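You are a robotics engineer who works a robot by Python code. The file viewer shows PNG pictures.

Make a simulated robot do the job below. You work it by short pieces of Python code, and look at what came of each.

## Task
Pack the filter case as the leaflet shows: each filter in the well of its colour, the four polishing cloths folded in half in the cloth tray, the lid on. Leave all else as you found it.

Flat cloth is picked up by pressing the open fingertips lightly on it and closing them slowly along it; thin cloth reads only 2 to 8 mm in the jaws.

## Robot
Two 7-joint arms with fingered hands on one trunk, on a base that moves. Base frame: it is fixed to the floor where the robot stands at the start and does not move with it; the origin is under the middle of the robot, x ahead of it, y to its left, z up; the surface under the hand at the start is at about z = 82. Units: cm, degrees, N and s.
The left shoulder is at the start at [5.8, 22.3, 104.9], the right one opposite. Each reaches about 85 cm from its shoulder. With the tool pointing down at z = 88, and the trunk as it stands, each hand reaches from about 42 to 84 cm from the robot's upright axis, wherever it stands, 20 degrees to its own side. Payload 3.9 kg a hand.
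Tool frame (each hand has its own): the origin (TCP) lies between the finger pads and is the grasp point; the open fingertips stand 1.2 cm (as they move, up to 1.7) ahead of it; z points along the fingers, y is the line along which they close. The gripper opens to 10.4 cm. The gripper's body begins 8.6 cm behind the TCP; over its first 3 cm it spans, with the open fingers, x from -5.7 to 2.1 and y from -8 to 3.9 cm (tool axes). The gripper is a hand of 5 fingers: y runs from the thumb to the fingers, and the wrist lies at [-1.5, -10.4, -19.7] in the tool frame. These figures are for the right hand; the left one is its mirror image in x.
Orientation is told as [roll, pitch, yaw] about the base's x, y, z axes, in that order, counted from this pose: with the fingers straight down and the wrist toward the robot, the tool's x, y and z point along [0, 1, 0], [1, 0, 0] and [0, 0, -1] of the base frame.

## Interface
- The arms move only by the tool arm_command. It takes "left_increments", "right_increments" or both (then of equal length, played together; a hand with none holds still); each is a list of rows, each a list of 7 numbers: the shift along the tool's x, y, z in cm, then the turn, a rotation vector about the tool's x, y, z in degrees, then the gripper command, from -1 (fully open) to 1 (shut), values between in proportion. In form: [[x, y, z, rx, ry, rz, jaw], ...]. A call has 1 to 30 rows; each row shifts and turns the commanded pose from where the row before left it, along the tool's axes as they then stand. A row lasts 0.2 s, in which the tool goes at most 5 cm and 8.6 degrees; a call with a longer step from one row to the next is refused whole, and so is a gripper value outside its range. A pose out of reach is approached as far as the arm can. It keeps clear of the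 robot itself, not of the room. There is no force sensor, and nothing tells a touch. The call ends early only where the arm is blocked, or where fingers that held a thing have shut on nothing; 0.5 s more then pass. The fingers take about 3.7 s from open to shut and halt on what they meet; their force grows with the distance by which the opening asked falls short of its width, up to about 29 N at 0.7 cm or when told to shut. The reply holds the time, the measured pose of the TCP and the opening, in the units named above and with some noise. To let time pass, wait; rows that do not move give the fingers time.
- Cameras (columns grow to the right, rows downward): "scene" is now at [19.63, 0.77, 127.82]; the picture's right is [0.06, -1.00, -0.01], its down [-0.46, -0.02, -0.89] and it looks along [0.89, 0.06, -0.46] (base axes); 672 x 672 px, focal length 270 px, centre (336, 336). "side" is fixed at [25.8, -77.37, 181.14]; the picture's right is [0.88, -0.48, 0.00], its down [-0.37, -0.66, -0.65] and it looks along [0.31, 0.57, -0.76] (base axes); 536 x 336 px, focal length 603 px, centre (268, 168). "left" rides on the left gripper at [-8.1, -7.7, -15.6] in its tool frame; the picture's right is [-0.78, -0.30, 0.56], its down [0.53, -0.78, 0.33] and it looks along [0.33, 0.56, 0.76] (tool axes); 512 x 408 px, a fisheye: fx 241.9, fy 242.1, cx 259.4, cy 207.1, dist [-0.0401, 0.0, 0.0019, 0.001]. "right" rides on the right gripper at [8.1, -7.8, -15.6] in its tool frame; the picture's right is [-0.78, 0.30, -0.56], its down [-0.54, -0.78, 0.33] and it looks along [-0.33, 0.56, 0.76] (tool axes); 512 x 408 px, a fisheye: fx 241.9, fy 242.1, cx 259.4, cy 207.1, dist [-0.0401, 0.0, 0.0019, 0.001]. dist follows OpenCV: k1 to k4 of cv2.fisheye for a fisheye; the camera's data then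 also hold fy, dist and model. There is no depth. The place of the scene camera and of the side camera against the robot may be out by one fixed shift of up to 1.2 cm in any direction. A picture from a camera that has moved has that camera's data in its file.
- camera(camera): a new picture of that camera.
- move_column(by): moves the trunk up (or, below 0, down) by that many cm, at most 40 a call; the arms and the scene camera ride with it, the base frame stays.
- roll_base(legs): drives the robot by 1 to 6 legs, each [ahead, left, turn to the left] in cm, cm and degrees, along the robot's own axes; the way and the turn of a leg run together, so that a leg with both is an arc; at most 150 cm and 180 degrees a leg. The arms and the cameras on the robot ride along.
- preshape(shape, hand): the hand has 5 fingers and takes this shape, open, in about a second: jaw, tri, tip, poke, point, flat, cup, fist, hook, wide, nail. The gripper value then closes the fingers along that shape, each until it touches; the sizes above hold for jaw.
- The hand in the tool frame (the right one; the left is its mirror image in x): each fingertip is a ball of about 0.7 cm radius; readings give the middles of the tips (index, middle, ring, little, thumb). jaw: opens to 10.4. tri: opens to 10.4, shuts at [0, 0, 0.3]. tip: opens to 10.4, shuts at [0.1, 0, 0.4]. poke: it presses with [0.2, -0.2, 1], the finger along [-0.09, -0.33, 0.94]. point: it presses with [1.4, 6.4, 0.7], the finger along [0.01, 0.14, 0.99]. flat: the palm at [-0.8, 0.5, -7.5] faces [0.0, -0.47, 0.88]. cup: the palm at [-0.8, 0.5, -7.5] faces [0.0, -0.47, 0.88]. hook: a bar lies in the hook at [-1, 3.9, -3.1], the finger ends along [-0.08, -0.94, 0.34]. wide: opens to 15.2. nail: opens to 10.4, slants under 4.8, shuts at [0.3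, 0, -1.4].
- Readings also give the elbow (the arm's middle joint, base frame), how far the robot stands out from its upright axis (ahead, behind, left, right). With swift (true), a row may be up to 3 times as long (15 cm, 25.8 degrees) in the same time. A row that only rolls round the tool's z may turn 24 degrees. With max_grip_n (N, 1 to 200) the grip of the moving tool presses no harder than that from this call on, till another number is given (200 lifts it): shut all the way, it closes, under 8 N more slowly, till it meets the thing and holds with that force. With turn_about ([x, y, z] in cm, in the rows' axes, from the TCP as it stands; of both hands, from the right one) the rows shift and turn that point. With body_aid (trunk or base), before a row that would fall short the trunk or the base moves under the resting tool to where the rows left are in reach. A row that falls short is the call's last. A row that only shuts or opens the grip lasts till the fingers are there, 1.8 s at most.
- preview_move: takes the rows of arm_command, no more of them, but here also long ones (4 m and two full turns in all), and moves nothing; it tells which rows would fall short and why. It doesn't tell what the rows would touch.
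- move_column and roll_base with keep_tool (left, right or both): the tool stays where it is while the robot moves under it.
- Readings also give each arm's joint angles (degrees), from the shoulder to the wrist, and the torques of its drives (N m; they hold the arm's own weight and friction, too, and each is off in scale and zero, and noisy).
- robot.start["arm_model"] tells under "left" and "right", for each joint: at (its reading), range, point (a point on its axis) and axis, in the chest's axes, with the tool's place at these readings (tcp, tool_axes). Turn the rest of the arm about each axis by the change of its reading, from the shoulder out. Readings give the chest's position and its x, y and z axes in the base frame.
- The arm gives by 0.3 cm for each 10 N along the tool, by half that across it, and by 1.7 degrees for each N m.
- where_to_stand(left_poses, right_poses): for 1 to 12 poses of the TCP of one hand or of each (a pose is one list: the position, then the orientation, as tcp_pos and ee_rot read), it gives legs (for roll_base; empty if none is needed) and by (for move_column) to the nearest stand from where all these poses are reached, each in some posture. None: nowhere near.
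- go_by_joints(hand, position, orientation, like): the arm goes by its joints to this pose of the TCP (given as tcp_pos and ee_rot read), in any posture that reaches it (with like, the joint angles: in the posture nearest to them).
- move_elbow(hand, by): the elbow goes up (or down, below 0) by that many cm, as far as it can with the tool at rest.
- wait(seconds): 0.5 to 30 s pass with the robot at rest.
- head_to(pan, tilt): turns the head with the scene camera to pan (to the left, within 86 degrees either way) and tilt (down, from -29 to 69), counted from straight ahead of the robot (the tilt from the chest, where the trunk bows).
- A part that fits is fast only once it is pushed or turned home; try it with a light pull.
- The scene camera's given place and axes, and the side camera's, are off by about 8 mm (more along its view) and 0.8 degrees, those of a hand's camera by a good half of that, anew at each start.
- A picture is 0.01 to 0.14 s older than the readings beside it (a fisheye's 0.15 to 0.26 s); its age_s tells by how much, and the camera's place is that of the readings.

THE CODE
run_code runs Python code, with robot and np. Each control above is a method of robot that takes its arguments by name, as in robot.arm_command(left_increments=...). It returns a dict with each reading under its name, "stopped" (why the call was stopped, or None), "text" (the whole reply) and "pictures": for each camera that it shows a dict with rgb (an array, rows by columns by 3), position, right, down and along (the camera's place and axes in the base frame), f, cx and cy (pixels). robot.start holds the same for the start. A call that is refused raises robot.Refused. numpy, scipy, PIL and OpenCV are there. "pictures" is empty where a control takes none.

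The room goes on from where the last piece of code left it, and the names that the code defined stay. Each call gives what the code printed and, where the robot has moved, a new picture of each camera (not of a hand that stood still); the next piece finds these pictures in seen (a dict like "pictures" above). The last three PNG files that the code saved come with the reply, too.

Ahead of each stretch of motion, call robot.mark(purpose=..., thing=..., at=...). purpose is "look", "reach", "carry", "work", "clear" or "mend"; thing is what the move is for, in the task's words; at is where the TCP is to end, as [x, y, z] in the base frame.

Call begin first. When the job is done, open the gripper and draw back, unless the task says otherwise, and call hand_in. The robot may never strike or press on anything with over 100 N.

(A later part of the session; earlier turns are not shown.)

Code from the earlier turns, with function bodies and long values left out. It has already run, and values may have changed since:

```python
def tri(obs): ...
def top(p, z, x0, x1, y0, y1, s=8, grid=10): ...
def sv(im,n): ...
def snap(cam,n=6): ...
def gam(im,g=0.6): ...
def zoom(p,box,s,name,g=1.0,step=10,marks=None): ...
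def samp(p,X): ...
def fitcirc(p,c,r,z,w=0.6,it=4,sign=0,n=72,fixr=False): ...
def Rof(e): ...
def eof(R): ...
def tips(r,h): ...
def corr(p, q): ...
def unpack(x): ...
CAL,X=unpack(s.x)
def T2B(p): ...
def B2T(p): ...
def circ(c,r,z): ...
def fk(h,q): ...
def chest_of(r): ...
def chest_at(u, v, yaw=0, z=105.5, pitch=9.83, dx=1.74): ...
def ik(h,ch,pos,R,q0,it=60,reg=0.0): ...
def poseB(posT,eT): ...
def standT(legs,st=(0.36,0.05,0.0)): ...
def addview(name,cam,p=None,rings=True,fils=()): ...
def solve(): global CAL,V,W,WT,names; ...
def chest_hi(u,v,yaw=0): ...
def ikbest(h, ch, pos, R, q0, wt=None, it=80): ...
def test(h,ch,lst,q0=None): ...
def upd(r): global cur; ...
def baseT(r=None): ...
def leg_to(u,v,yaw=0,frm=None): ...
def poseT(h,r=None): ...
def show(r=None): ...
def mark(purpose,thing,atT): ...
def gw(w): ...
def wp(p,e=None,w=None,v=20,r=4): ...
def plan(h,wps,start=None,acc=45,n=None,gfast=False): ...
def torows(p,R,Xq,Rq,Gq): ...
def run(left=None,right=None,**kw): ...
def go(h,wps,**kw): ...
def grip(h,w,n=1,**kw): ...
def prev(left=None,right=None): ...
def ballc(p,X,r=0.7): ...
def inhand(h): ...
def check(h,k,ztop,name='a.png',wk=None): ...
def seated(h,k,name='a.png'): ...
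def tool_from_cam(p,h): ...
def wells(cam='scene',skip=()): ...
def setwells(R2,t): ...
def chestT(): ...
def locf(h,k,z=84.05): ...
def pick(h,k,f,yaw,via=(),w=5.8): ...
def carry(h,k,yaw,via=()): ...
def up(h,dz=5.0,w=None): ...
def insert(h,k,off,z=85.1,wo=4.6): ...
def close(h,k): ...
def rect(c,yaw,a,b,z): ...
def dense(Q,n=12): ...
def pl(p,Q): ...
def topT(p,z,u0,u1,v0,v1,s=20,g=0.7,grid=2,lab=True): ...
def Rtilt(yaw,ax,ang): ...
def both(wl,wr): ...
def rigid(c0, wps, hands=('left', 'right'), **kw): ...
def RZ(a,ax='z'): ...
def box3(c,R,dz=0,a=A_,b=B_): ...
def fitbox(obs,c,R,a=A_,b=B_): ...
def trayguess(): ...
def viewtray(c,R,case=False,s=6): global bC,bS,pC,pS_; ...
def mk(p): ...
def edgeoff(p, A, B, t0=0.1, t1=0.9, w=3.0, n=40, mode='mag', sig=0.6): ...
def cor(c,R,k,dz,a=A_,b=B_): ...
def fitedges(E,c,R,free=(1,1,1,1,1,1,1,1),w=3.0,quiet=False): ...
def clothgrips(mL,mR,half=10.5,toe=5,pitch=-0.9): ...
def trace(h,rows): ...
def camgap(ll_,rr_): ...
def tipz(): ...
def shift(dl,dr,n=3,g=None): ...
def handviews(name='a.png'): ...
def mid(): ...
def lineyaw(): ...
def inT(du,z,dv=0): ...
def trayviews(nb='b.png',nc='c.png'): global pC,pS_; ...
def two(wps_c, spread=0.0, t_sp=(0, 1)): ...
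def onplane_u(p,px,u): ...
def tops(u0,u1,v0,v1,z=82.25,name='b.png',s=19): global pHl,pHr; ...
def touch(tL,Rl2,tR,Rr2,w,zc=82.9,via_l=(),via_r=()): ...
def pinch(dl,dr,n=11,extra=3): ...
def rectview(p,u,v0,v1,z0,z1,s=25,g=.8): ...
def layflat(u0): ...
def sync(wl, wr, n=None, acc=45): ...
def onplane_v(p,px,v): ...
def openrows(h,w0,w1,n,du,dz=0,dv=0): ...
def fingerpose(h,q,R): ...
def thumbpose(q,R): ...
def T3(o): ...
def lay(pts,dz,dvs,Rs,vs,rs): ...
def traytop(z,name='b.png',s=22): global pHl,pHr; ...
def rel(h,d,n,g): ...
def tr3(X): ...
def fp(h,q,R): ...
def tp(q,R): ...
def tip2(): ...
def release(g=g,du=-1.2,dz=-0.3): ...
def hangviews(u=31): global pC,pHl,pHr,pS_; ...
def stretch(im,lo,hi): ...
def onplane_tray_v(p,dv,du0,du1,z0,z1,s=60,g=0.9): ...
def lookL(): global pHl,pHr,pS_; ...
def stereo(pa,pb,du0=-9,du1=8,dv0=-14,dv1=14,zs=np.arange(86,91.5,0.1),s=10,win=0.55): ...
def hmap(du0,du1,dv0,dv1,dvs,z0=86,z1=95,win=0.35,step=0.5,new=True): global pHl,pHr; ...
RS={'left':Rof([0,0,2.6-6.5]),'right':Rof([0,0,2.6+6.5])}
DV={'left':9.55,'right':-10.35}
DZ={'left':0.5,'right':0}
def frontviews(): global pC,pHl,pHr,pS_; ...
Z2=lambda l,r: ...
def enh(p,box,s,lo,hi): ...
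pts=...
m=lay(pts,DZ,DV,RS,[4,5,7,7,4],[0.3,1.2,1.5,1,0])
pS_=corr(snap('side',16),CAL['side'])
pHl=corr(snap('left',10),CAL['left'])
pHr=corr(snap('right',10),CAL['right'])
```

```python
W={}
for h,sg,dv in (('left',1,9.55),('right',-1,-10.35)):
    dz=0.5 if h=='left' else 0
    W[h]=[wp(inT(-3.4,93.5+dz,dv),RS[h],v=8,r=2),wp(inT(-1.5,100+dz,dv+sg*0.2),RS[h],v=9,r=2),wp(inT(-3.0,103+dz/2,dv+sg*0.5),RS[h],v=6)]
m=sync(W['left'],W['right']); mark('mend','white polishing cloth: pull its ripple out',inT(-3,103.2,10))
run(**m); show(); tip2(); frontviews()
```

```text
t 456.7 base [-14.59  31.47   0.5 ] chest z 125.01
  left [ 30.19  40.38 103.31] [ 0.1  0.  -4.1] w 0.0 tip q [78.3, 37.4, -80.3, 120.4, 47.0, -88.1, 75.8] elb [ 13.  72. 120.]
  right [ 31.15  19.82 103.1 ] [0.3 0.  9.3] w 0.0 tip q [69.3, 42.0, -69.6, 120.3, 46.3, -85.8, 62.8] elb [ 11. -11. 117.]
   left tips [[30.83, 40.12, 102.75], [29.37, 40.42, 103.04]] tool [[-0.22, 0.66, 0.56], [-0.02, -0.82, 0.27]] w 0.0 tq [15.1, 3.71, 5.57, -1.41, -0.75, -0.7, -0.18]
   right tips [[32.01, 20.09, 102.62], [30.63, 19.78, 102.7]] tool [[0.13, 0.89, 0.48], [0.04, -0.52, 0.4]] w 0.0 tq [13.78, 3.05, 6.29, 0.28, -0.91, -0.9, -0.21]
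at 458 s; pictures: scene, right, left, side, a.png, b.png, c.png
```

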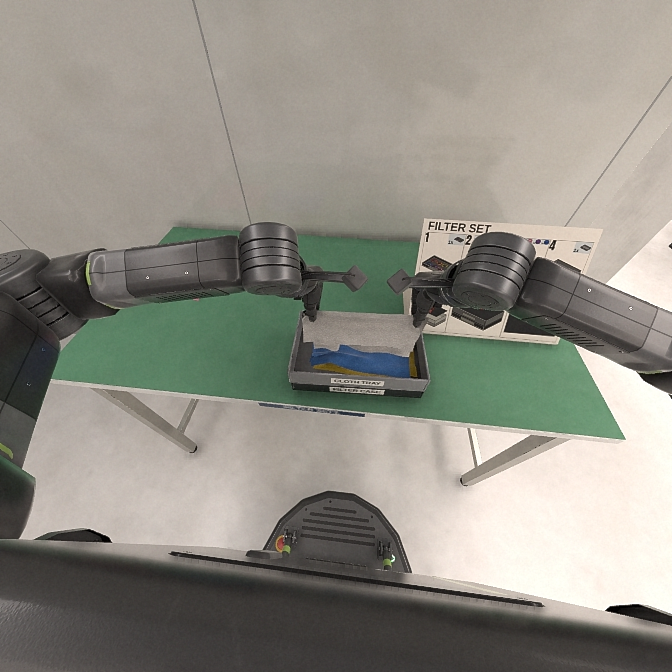

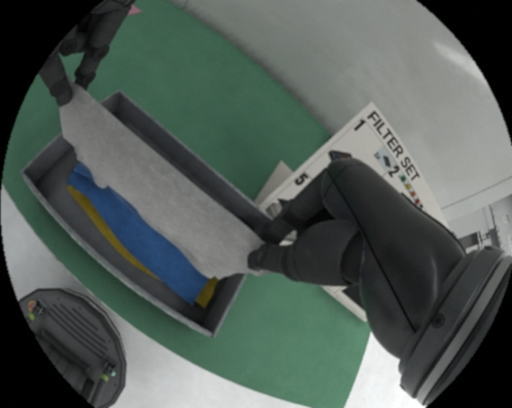

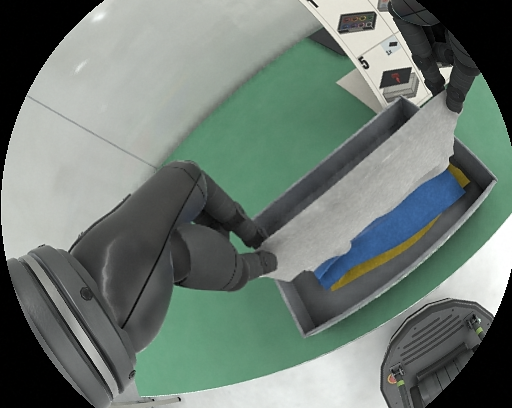

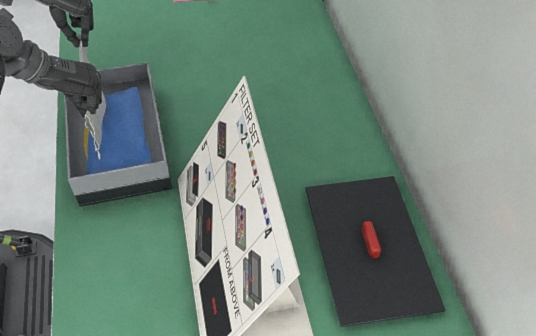

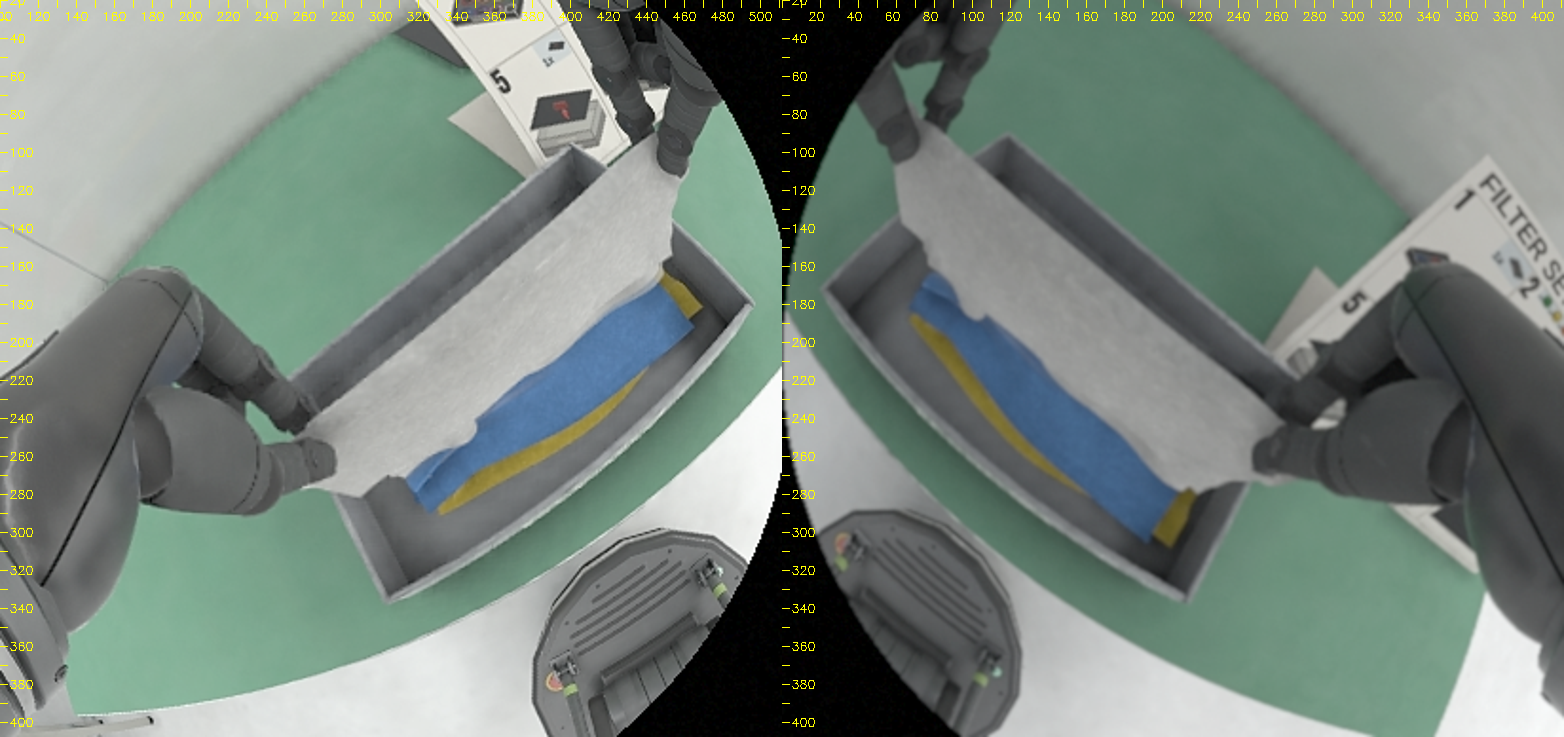

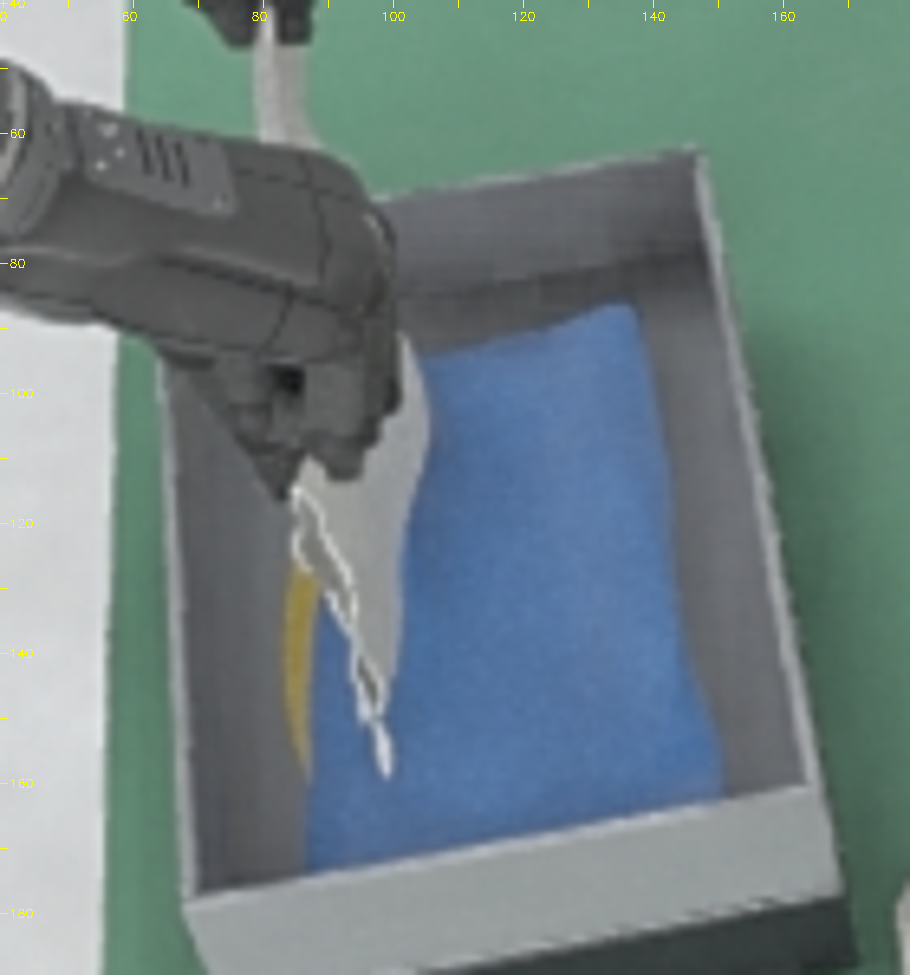

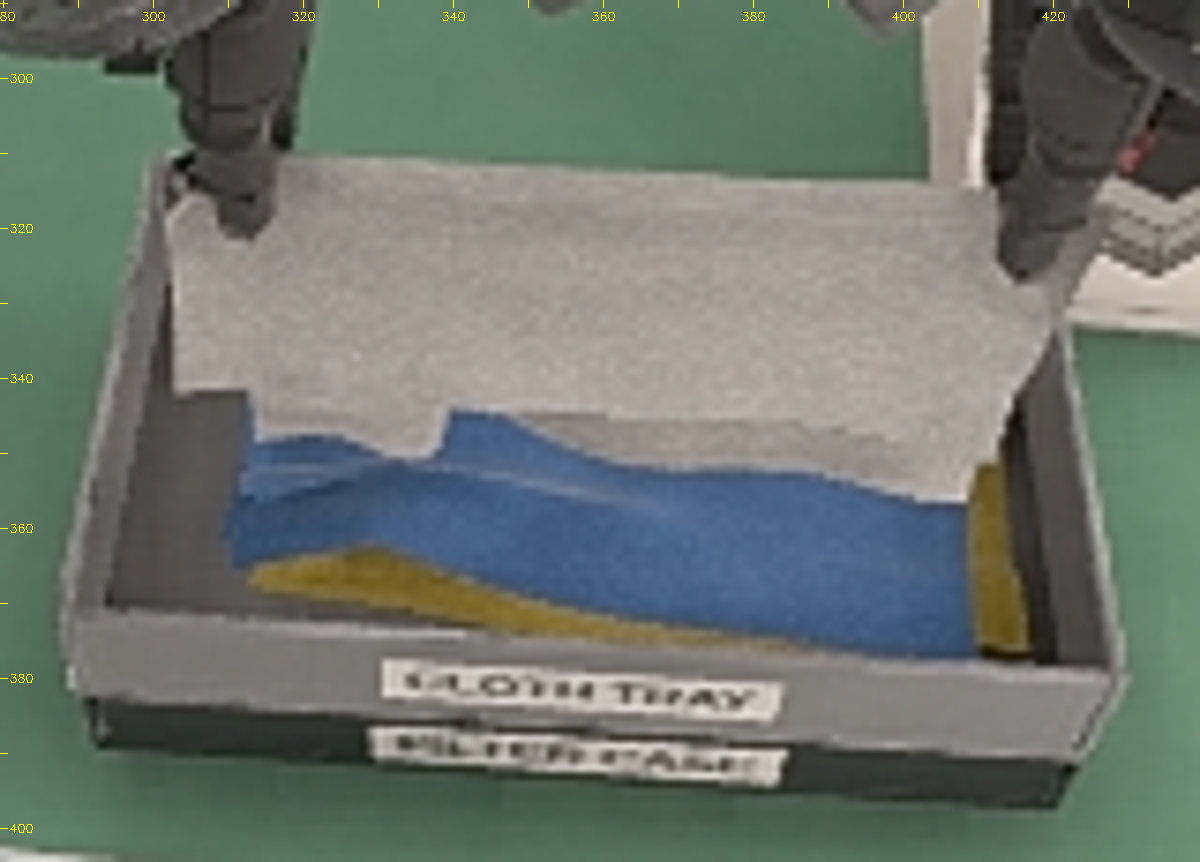

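```python
mark('mend','white polishing cloth: pull its ripple out',inT(-3,103.25,10.3))
run(left=rel('left',[0,0.25,0],4,1),max_grip_n=2); show(); tip2(); frontviews()
```

```text
t 459.0 base [-14.59  31.47   0.5 ] chest z 125.01
  left [ 30.19  40.64 103.35] [ 0.1  0.  -4.1] w 0.0 tip q [78.3, 37.8, -80.2, 120.6, 47.1, -87.9, 75.6] elb [ 13.  72. 120.]
  right [ 31.13  19.84 103.13] [0.3 0.  9.4] w 0.0 tip q [69.4, 42.0, -69.6, 120.3, 46.4, -85.9, 62.8] elb [ 11. -11. 117.]
   left tips [[30.71, 40.35, 102.79], [29.12, 40.5, 102.92]] tool [[-0.25, 0.53, 0.56], [-0.21, -1.06, 0.43]] w 0.0 tq [14.09, 4.32, 5.58, -1.43, -0.88, -0.87, -0.09]
   right tips [[31.99, 20.12, 102.65], [30.61, 19.8, 102.73]] tool [[0.13, 0.89, 0.48], [0.04, -0.52, 0.4]] w 0.0 tq [12.94, 3.35, 5.92, 0.05, -1.01, -0.81, -0.3]
at 459 s; pictures: scene, side, a.png, b.png, c.png
```

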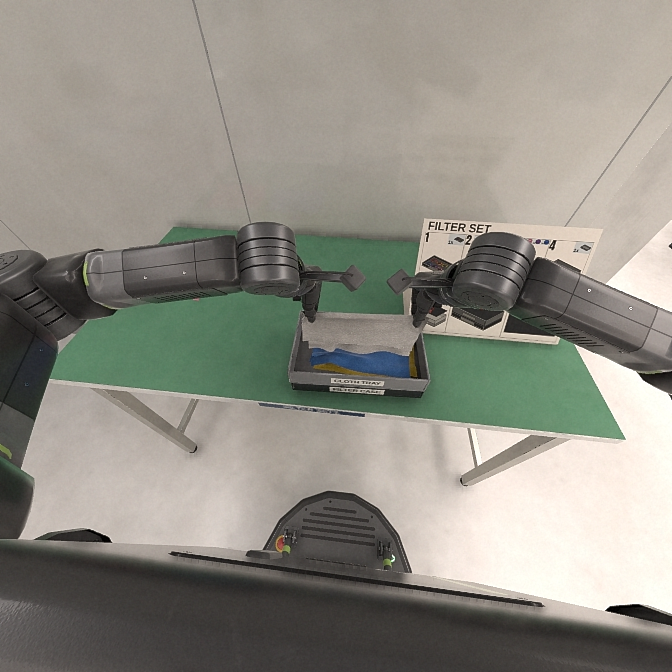

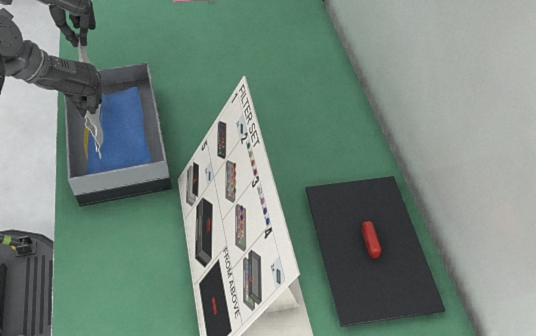

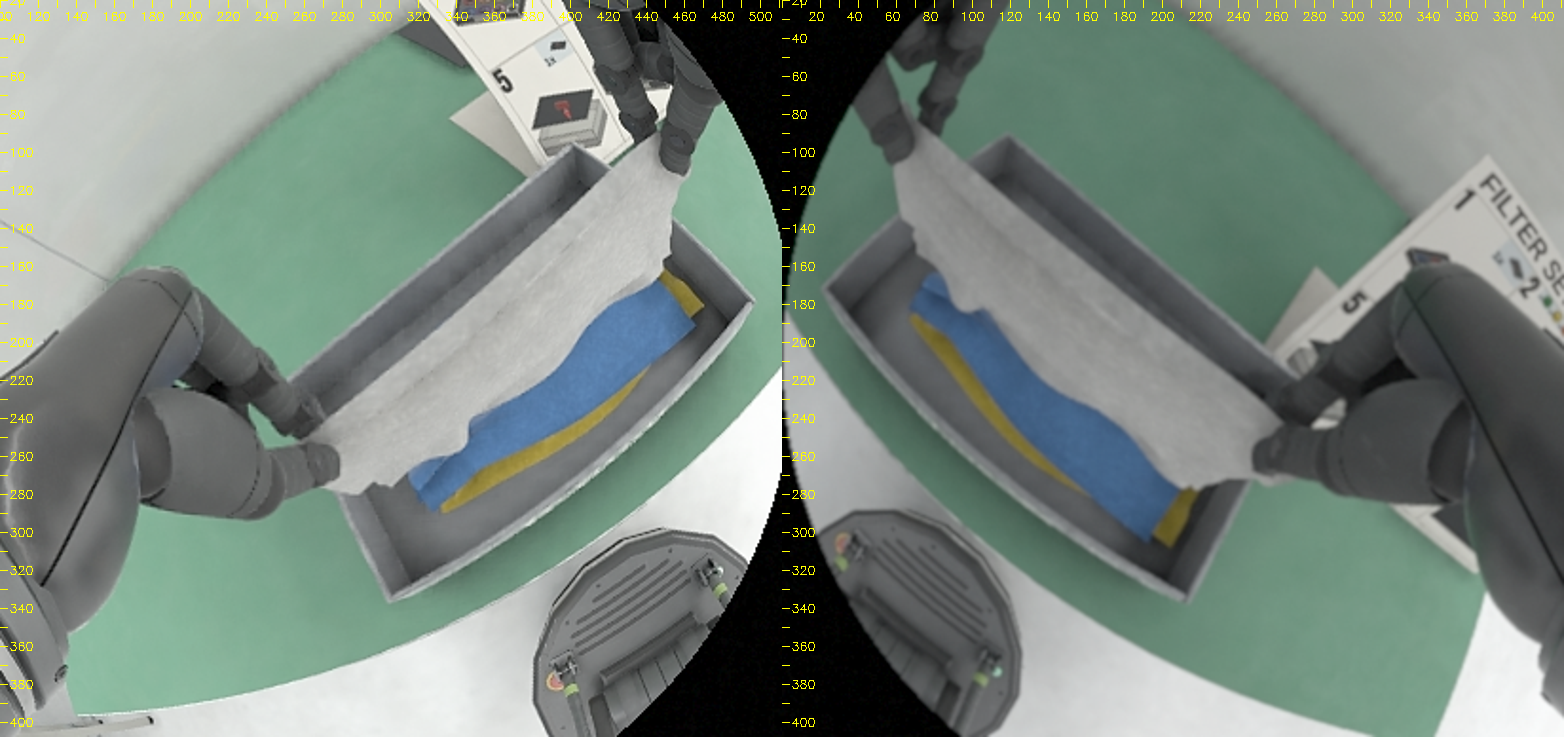

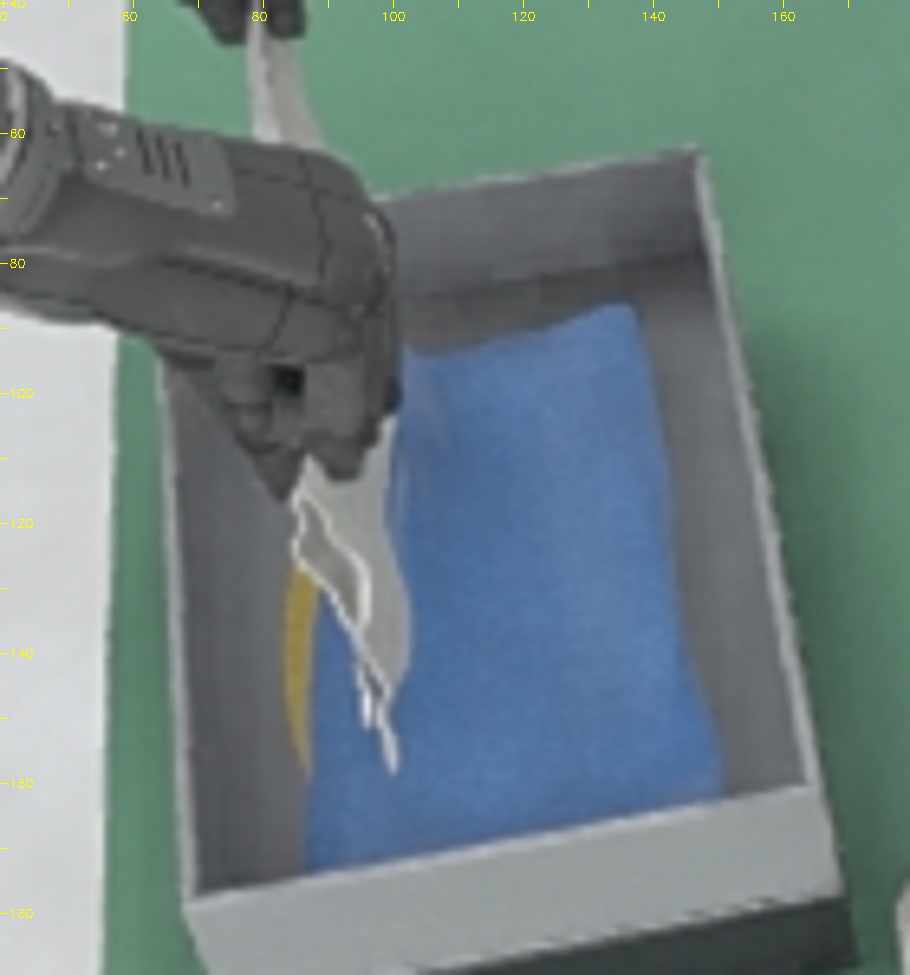

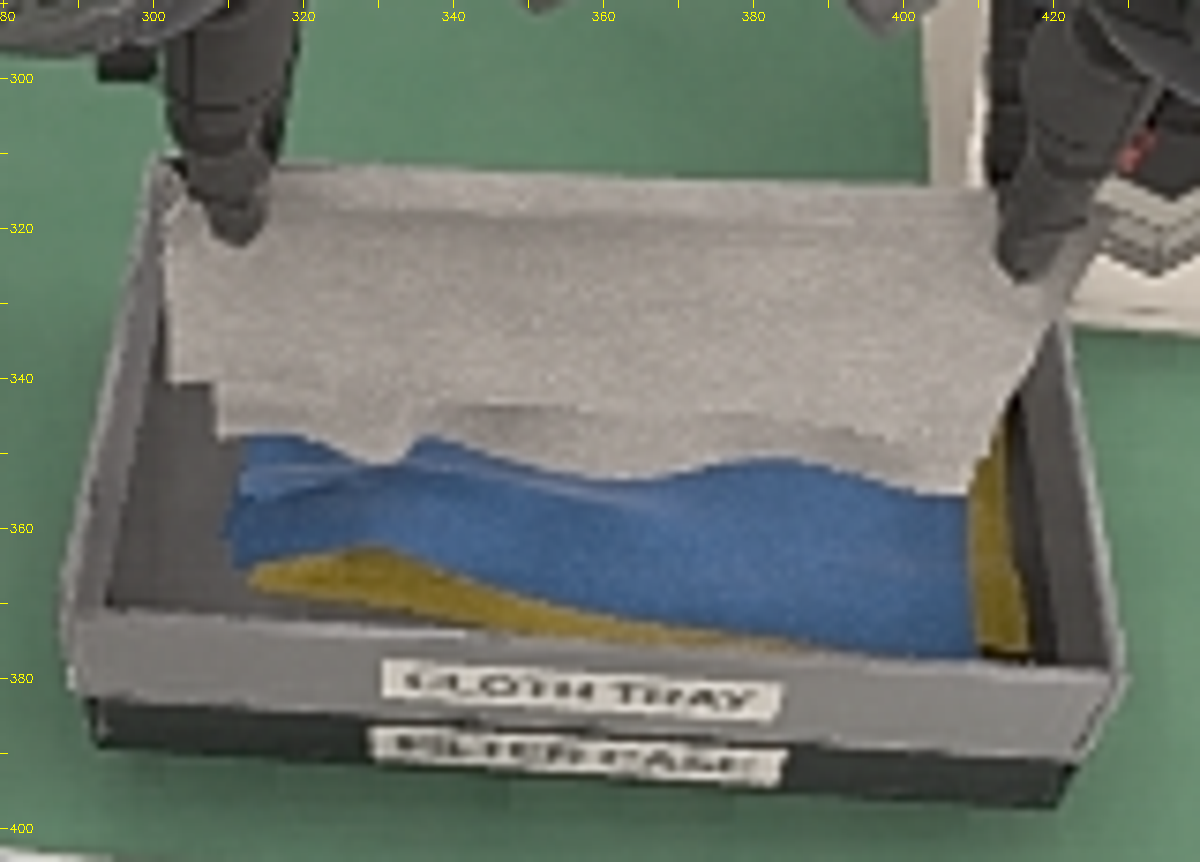

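```python
DV={'left':9.9,'right':-10.5}
pts=[(-6.6,Z2(101.8,101.2)),(-7.0,Z2(100.2,99.3)),(-6.3,Z2(99.3,97.7)),(-2.6,Z2(98.7,97.1))]
m=lay(pts,DZ,DV,RS,[7,5,5,5],[1,0.5,0.8,0]); print(len(m['left']),camgap(m['left'],m['right']).min())
mark('carry','white polishing cloth, folded, into the cloth tray',inT(-2.6,98.7,9.9))
run(**m); show(); tip2(); frontviews(); traytop(87.3,'b.png')
```

```text
11 5.6
t 461.9 base [-14.59  31.47   0.5 ] chest z 125.01
  left [30.64 40.45 98.63] [ 0.   0.  -4.1] w 0.0 tip q [73.9, 37.5, -84.0, 118.3, 40.8, -83.3, 76.8] elb [ 13.  72. 118.]
  right [31.67 19.84 97.12] [-0.1  0.1  8.9] w 0.0 tip q [63.7, 41.7, -74.1, 117.2, 38.5, -79.9, 64.0] elb [ 10. -11. 114.]
   left tips [[31.11, 40.26, 98.23], [29.64, 40.37, 98.13]] tool [[-0.15, 0.48, 0.4], [-0.15, -0.99, 0.5]] w 0.0 tq [14.31, 3.48, 6.19, -0.41, -0.89, -0.49, -0.06]
   right tips [[32.53, 20.11, 96.64], [31.15, 19.8, 96.72]] tool [[0.13, 0.89, 0.48], [0.04, -0.52, 0.4]] w 0.0 tq [12.8, 2.56, 6.02, 0.96, -0.97, -0.57, -0.18]
at 462 s; pictures: scene, right, left, side, a.png, c.png, b.png
```

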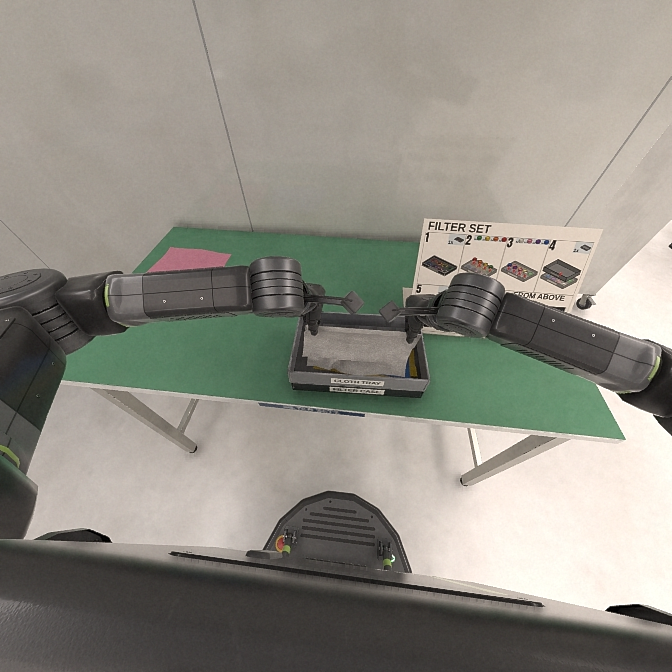

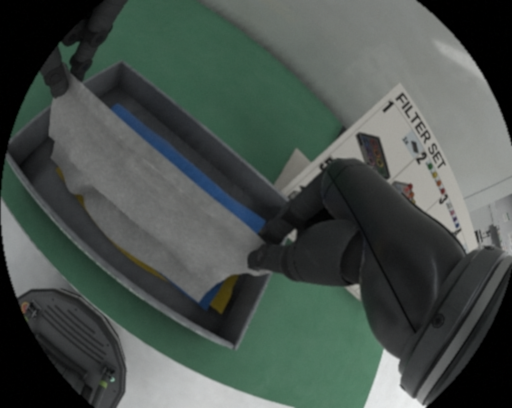

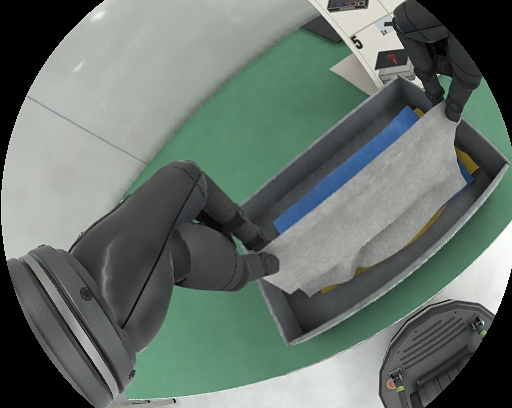

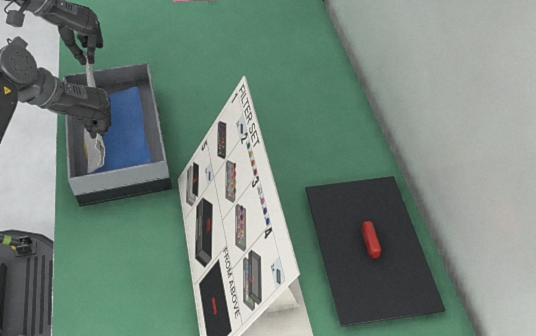

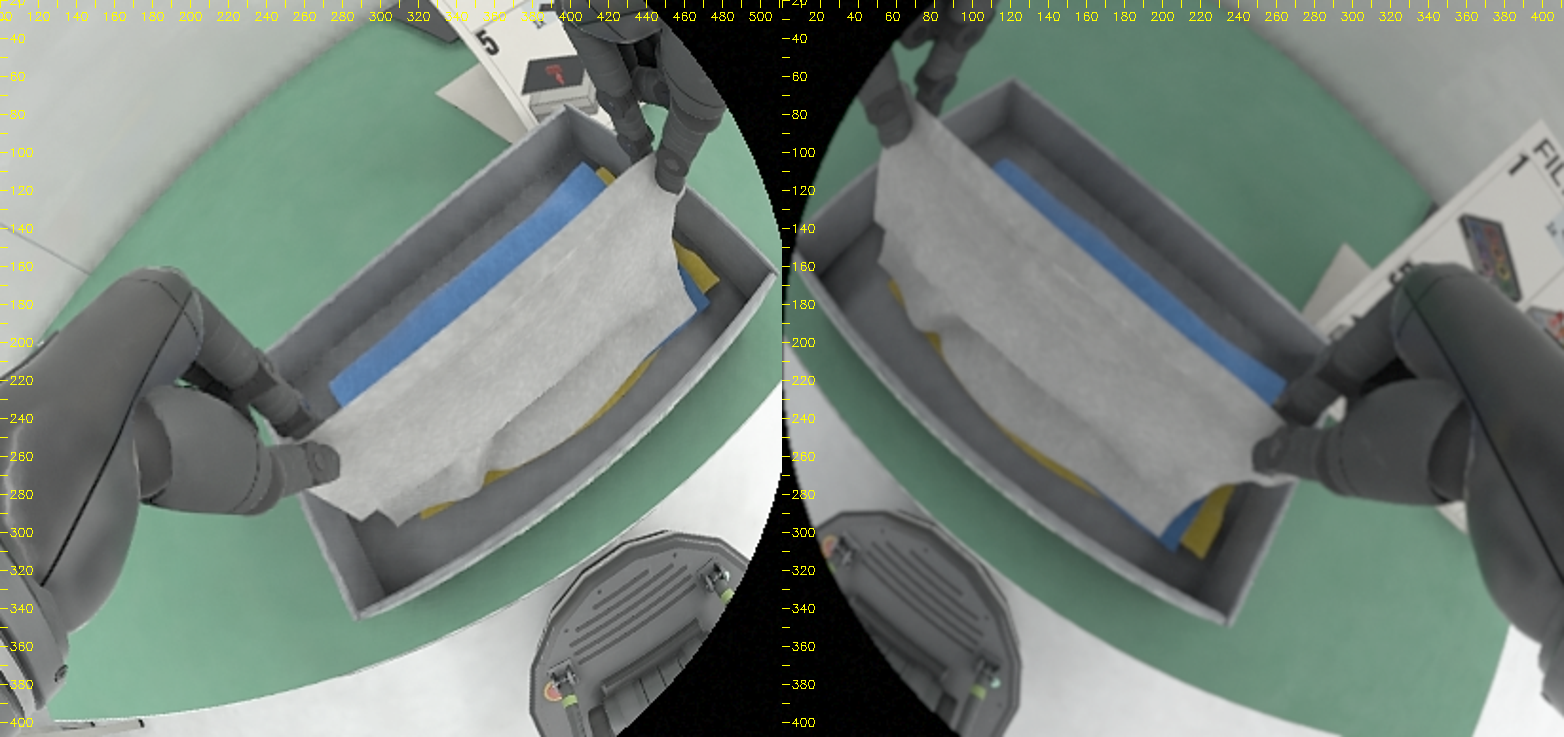

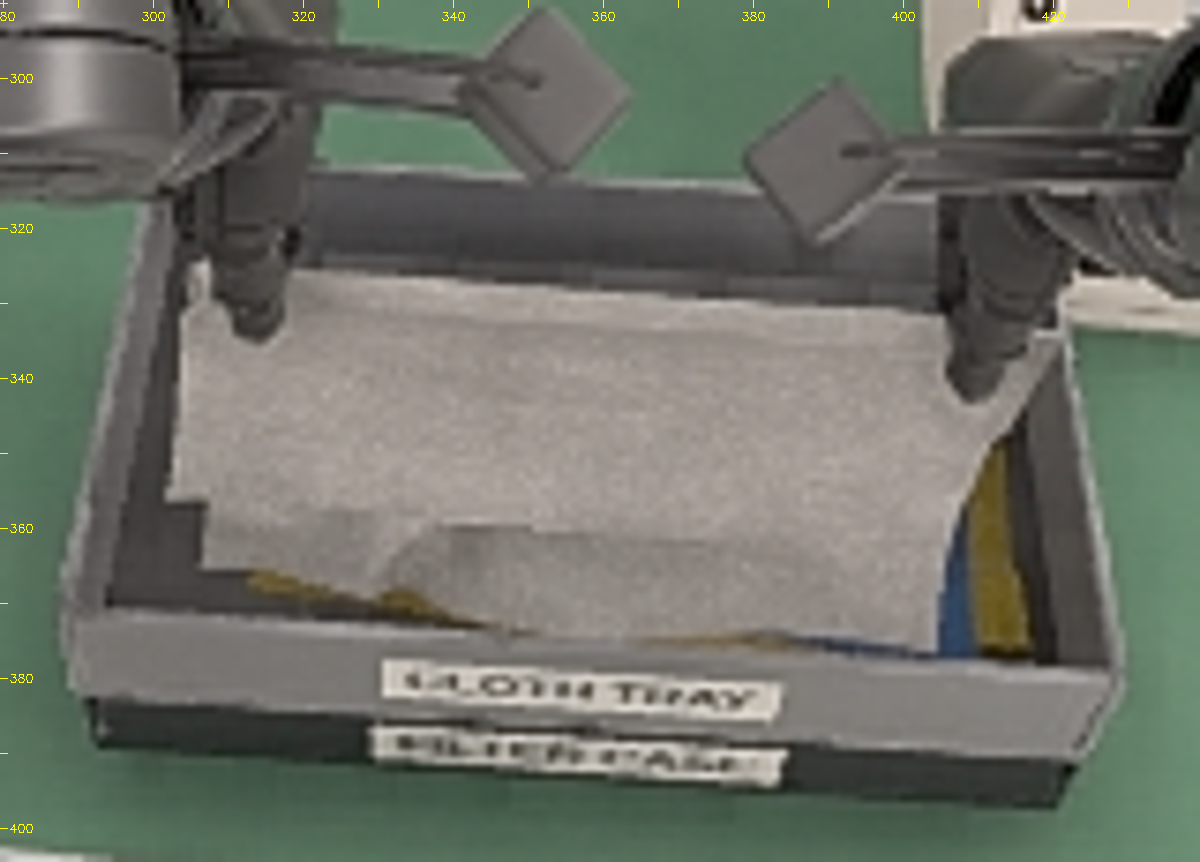

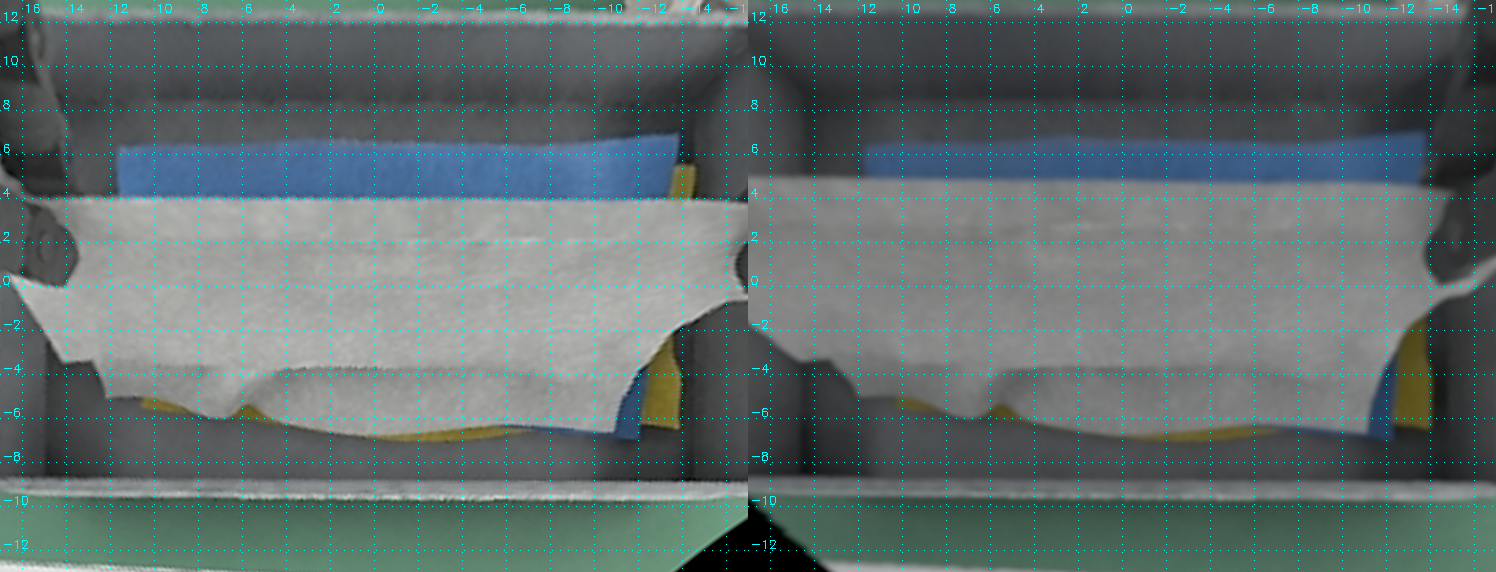

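```python
DV={'left':9.8,'right':-10.4}
pts=[(Z2(-4.2,-5.1),Z2(97.6,96.2)),(Z2(-3.4,-4.3),Z2(96.3,94.9)),(Z2(-0.9,-1.8),Z2(94.1,92.8)),(Z2(2.2,1.3),Z2(91.2,90.2)),(Z2(3.3,2.5),Z2(89.7,89.0))]
m=lay(pts,DZ,DV,RS,[4,4,6,7,5],[0.5,0.8,1.5,1,0]); print(len(m['left']),camgap(m['left'],m['right']).min())
mark('carry','white polishing cloth, folded, into the cloth tray',inT(3.3,89.7,9.8))
run(**m); show(); traytop(87.4,'b.png'); trayviews('a.png','c.png')
```

```text
14 5.5
t 465.8 base [-14.59  31.47   0.5 ] chest z 124.96
  left [36.58 40.69 89.71] [ 0.  0. -4.] w 0.0 tip q [67.2, 33.0, -87.9, 99.9, 33.6, -68.7, 72.5] elb [ 13.  70. 114.]
  right [36.75 20.22 89.01] [-0.2 -0.3  8.9] w 0.0 tip q [58.6, 36.2, -77.6, 100.4, 31.9, -67.0, 60.7] elb [ 11.  -9. 111.]
at 466 s; pictures: scene, right, left, side, b.png, a.png, c.png
```

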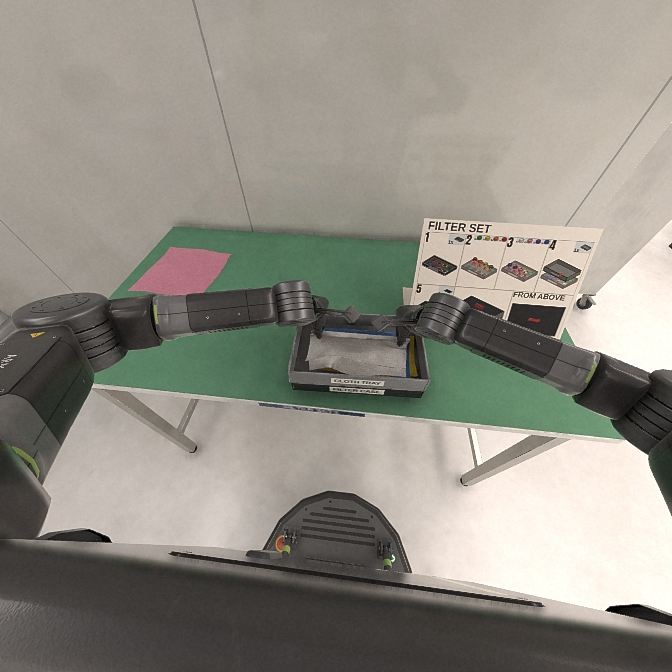

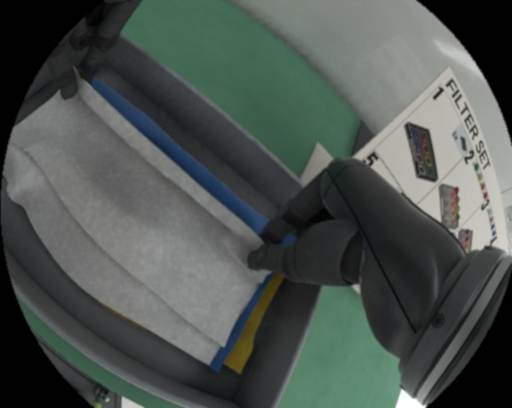

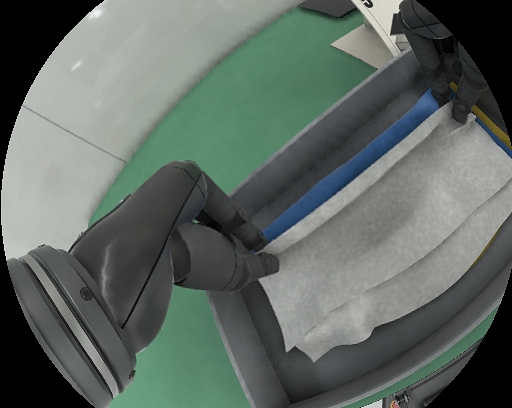

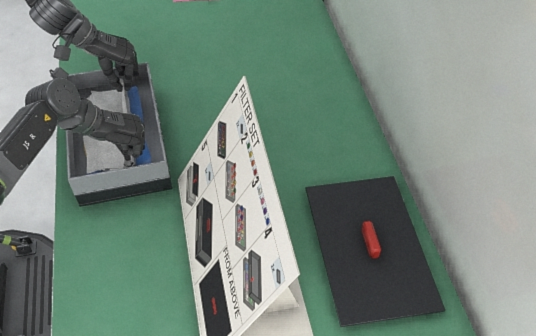

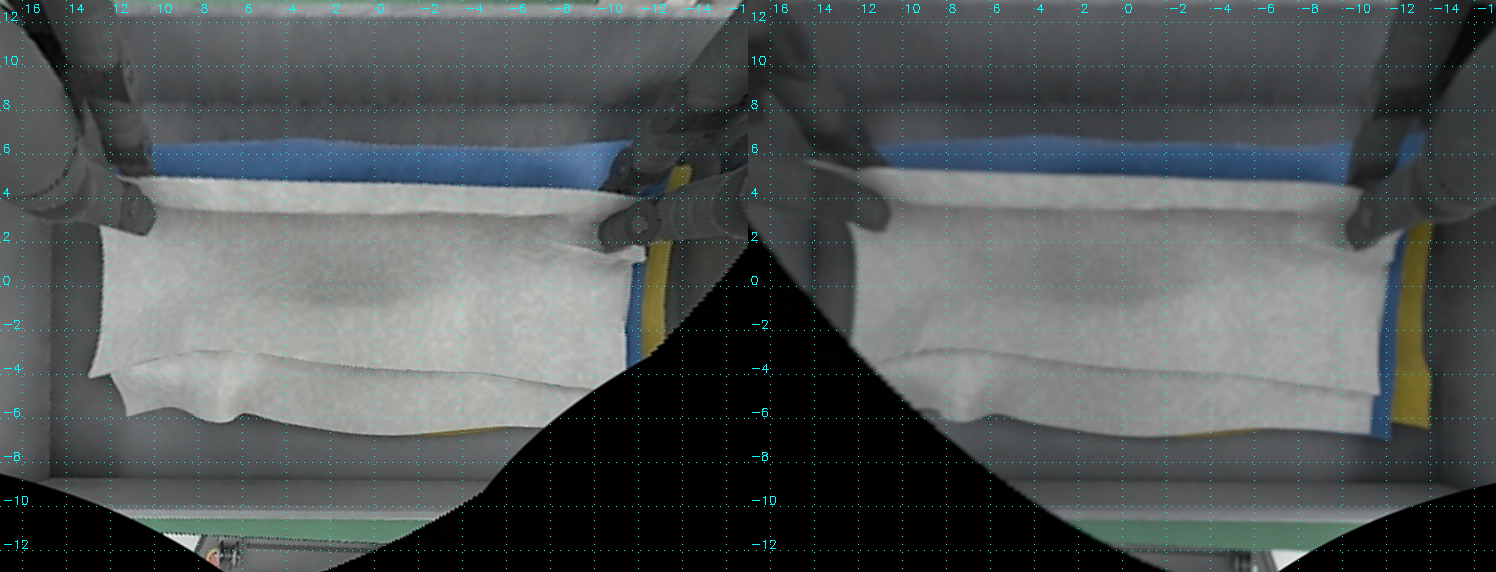

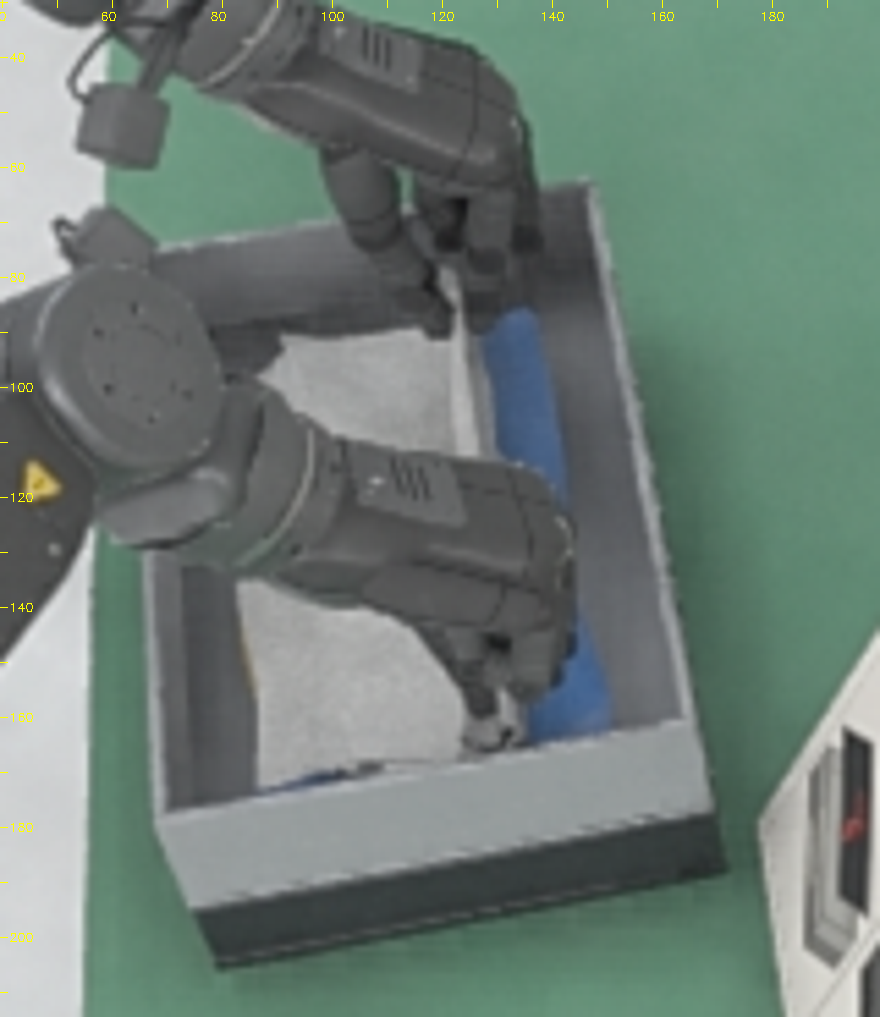

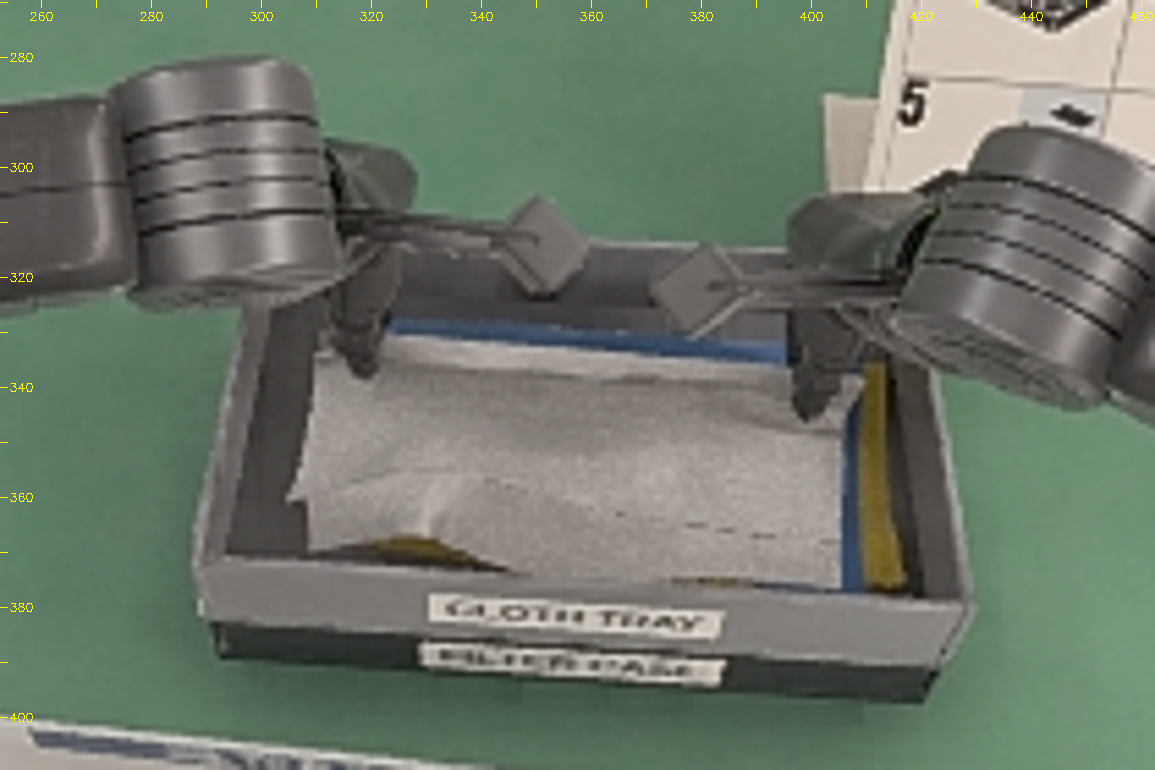

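```python
pts=[(Z2(3.2,2.4),Z2(89.2,88.3)),(Z2(1.8,1.2),Z2(89.2,88.2))]
m=lay(pts,DZ,DV,RS,[3,3],[0.3,0])
mark('work','white polishing cloth: match its edges',inT(1.8,89.2,9.8))
run(**m); show(); traytop(87.6,'b.png'); trayviews('a.png','c.png')
```

```text
t 467.0 base [-14.59  31.47   0.5 ] chest z 124.94
  left [35.1  40.54 89.16] [ 0.   0.  -3.5] w 0.0 tip q [66.8, 33.5, -89.4, 102.6, 32.1, -70.0, 75.6] elb [ 13.  70. 114.]
  right [35.35 20.31 88.17] [-0.1  0.2  9.3] w 0.0 tip q [57.2, 36.9, -77.9, 102.4, 30.8, -67.3, 61.6] elb [ 10.  -9. 110.]
at 467 s; pictures: scene, right, left, side, b.png, a.png, c.png
```

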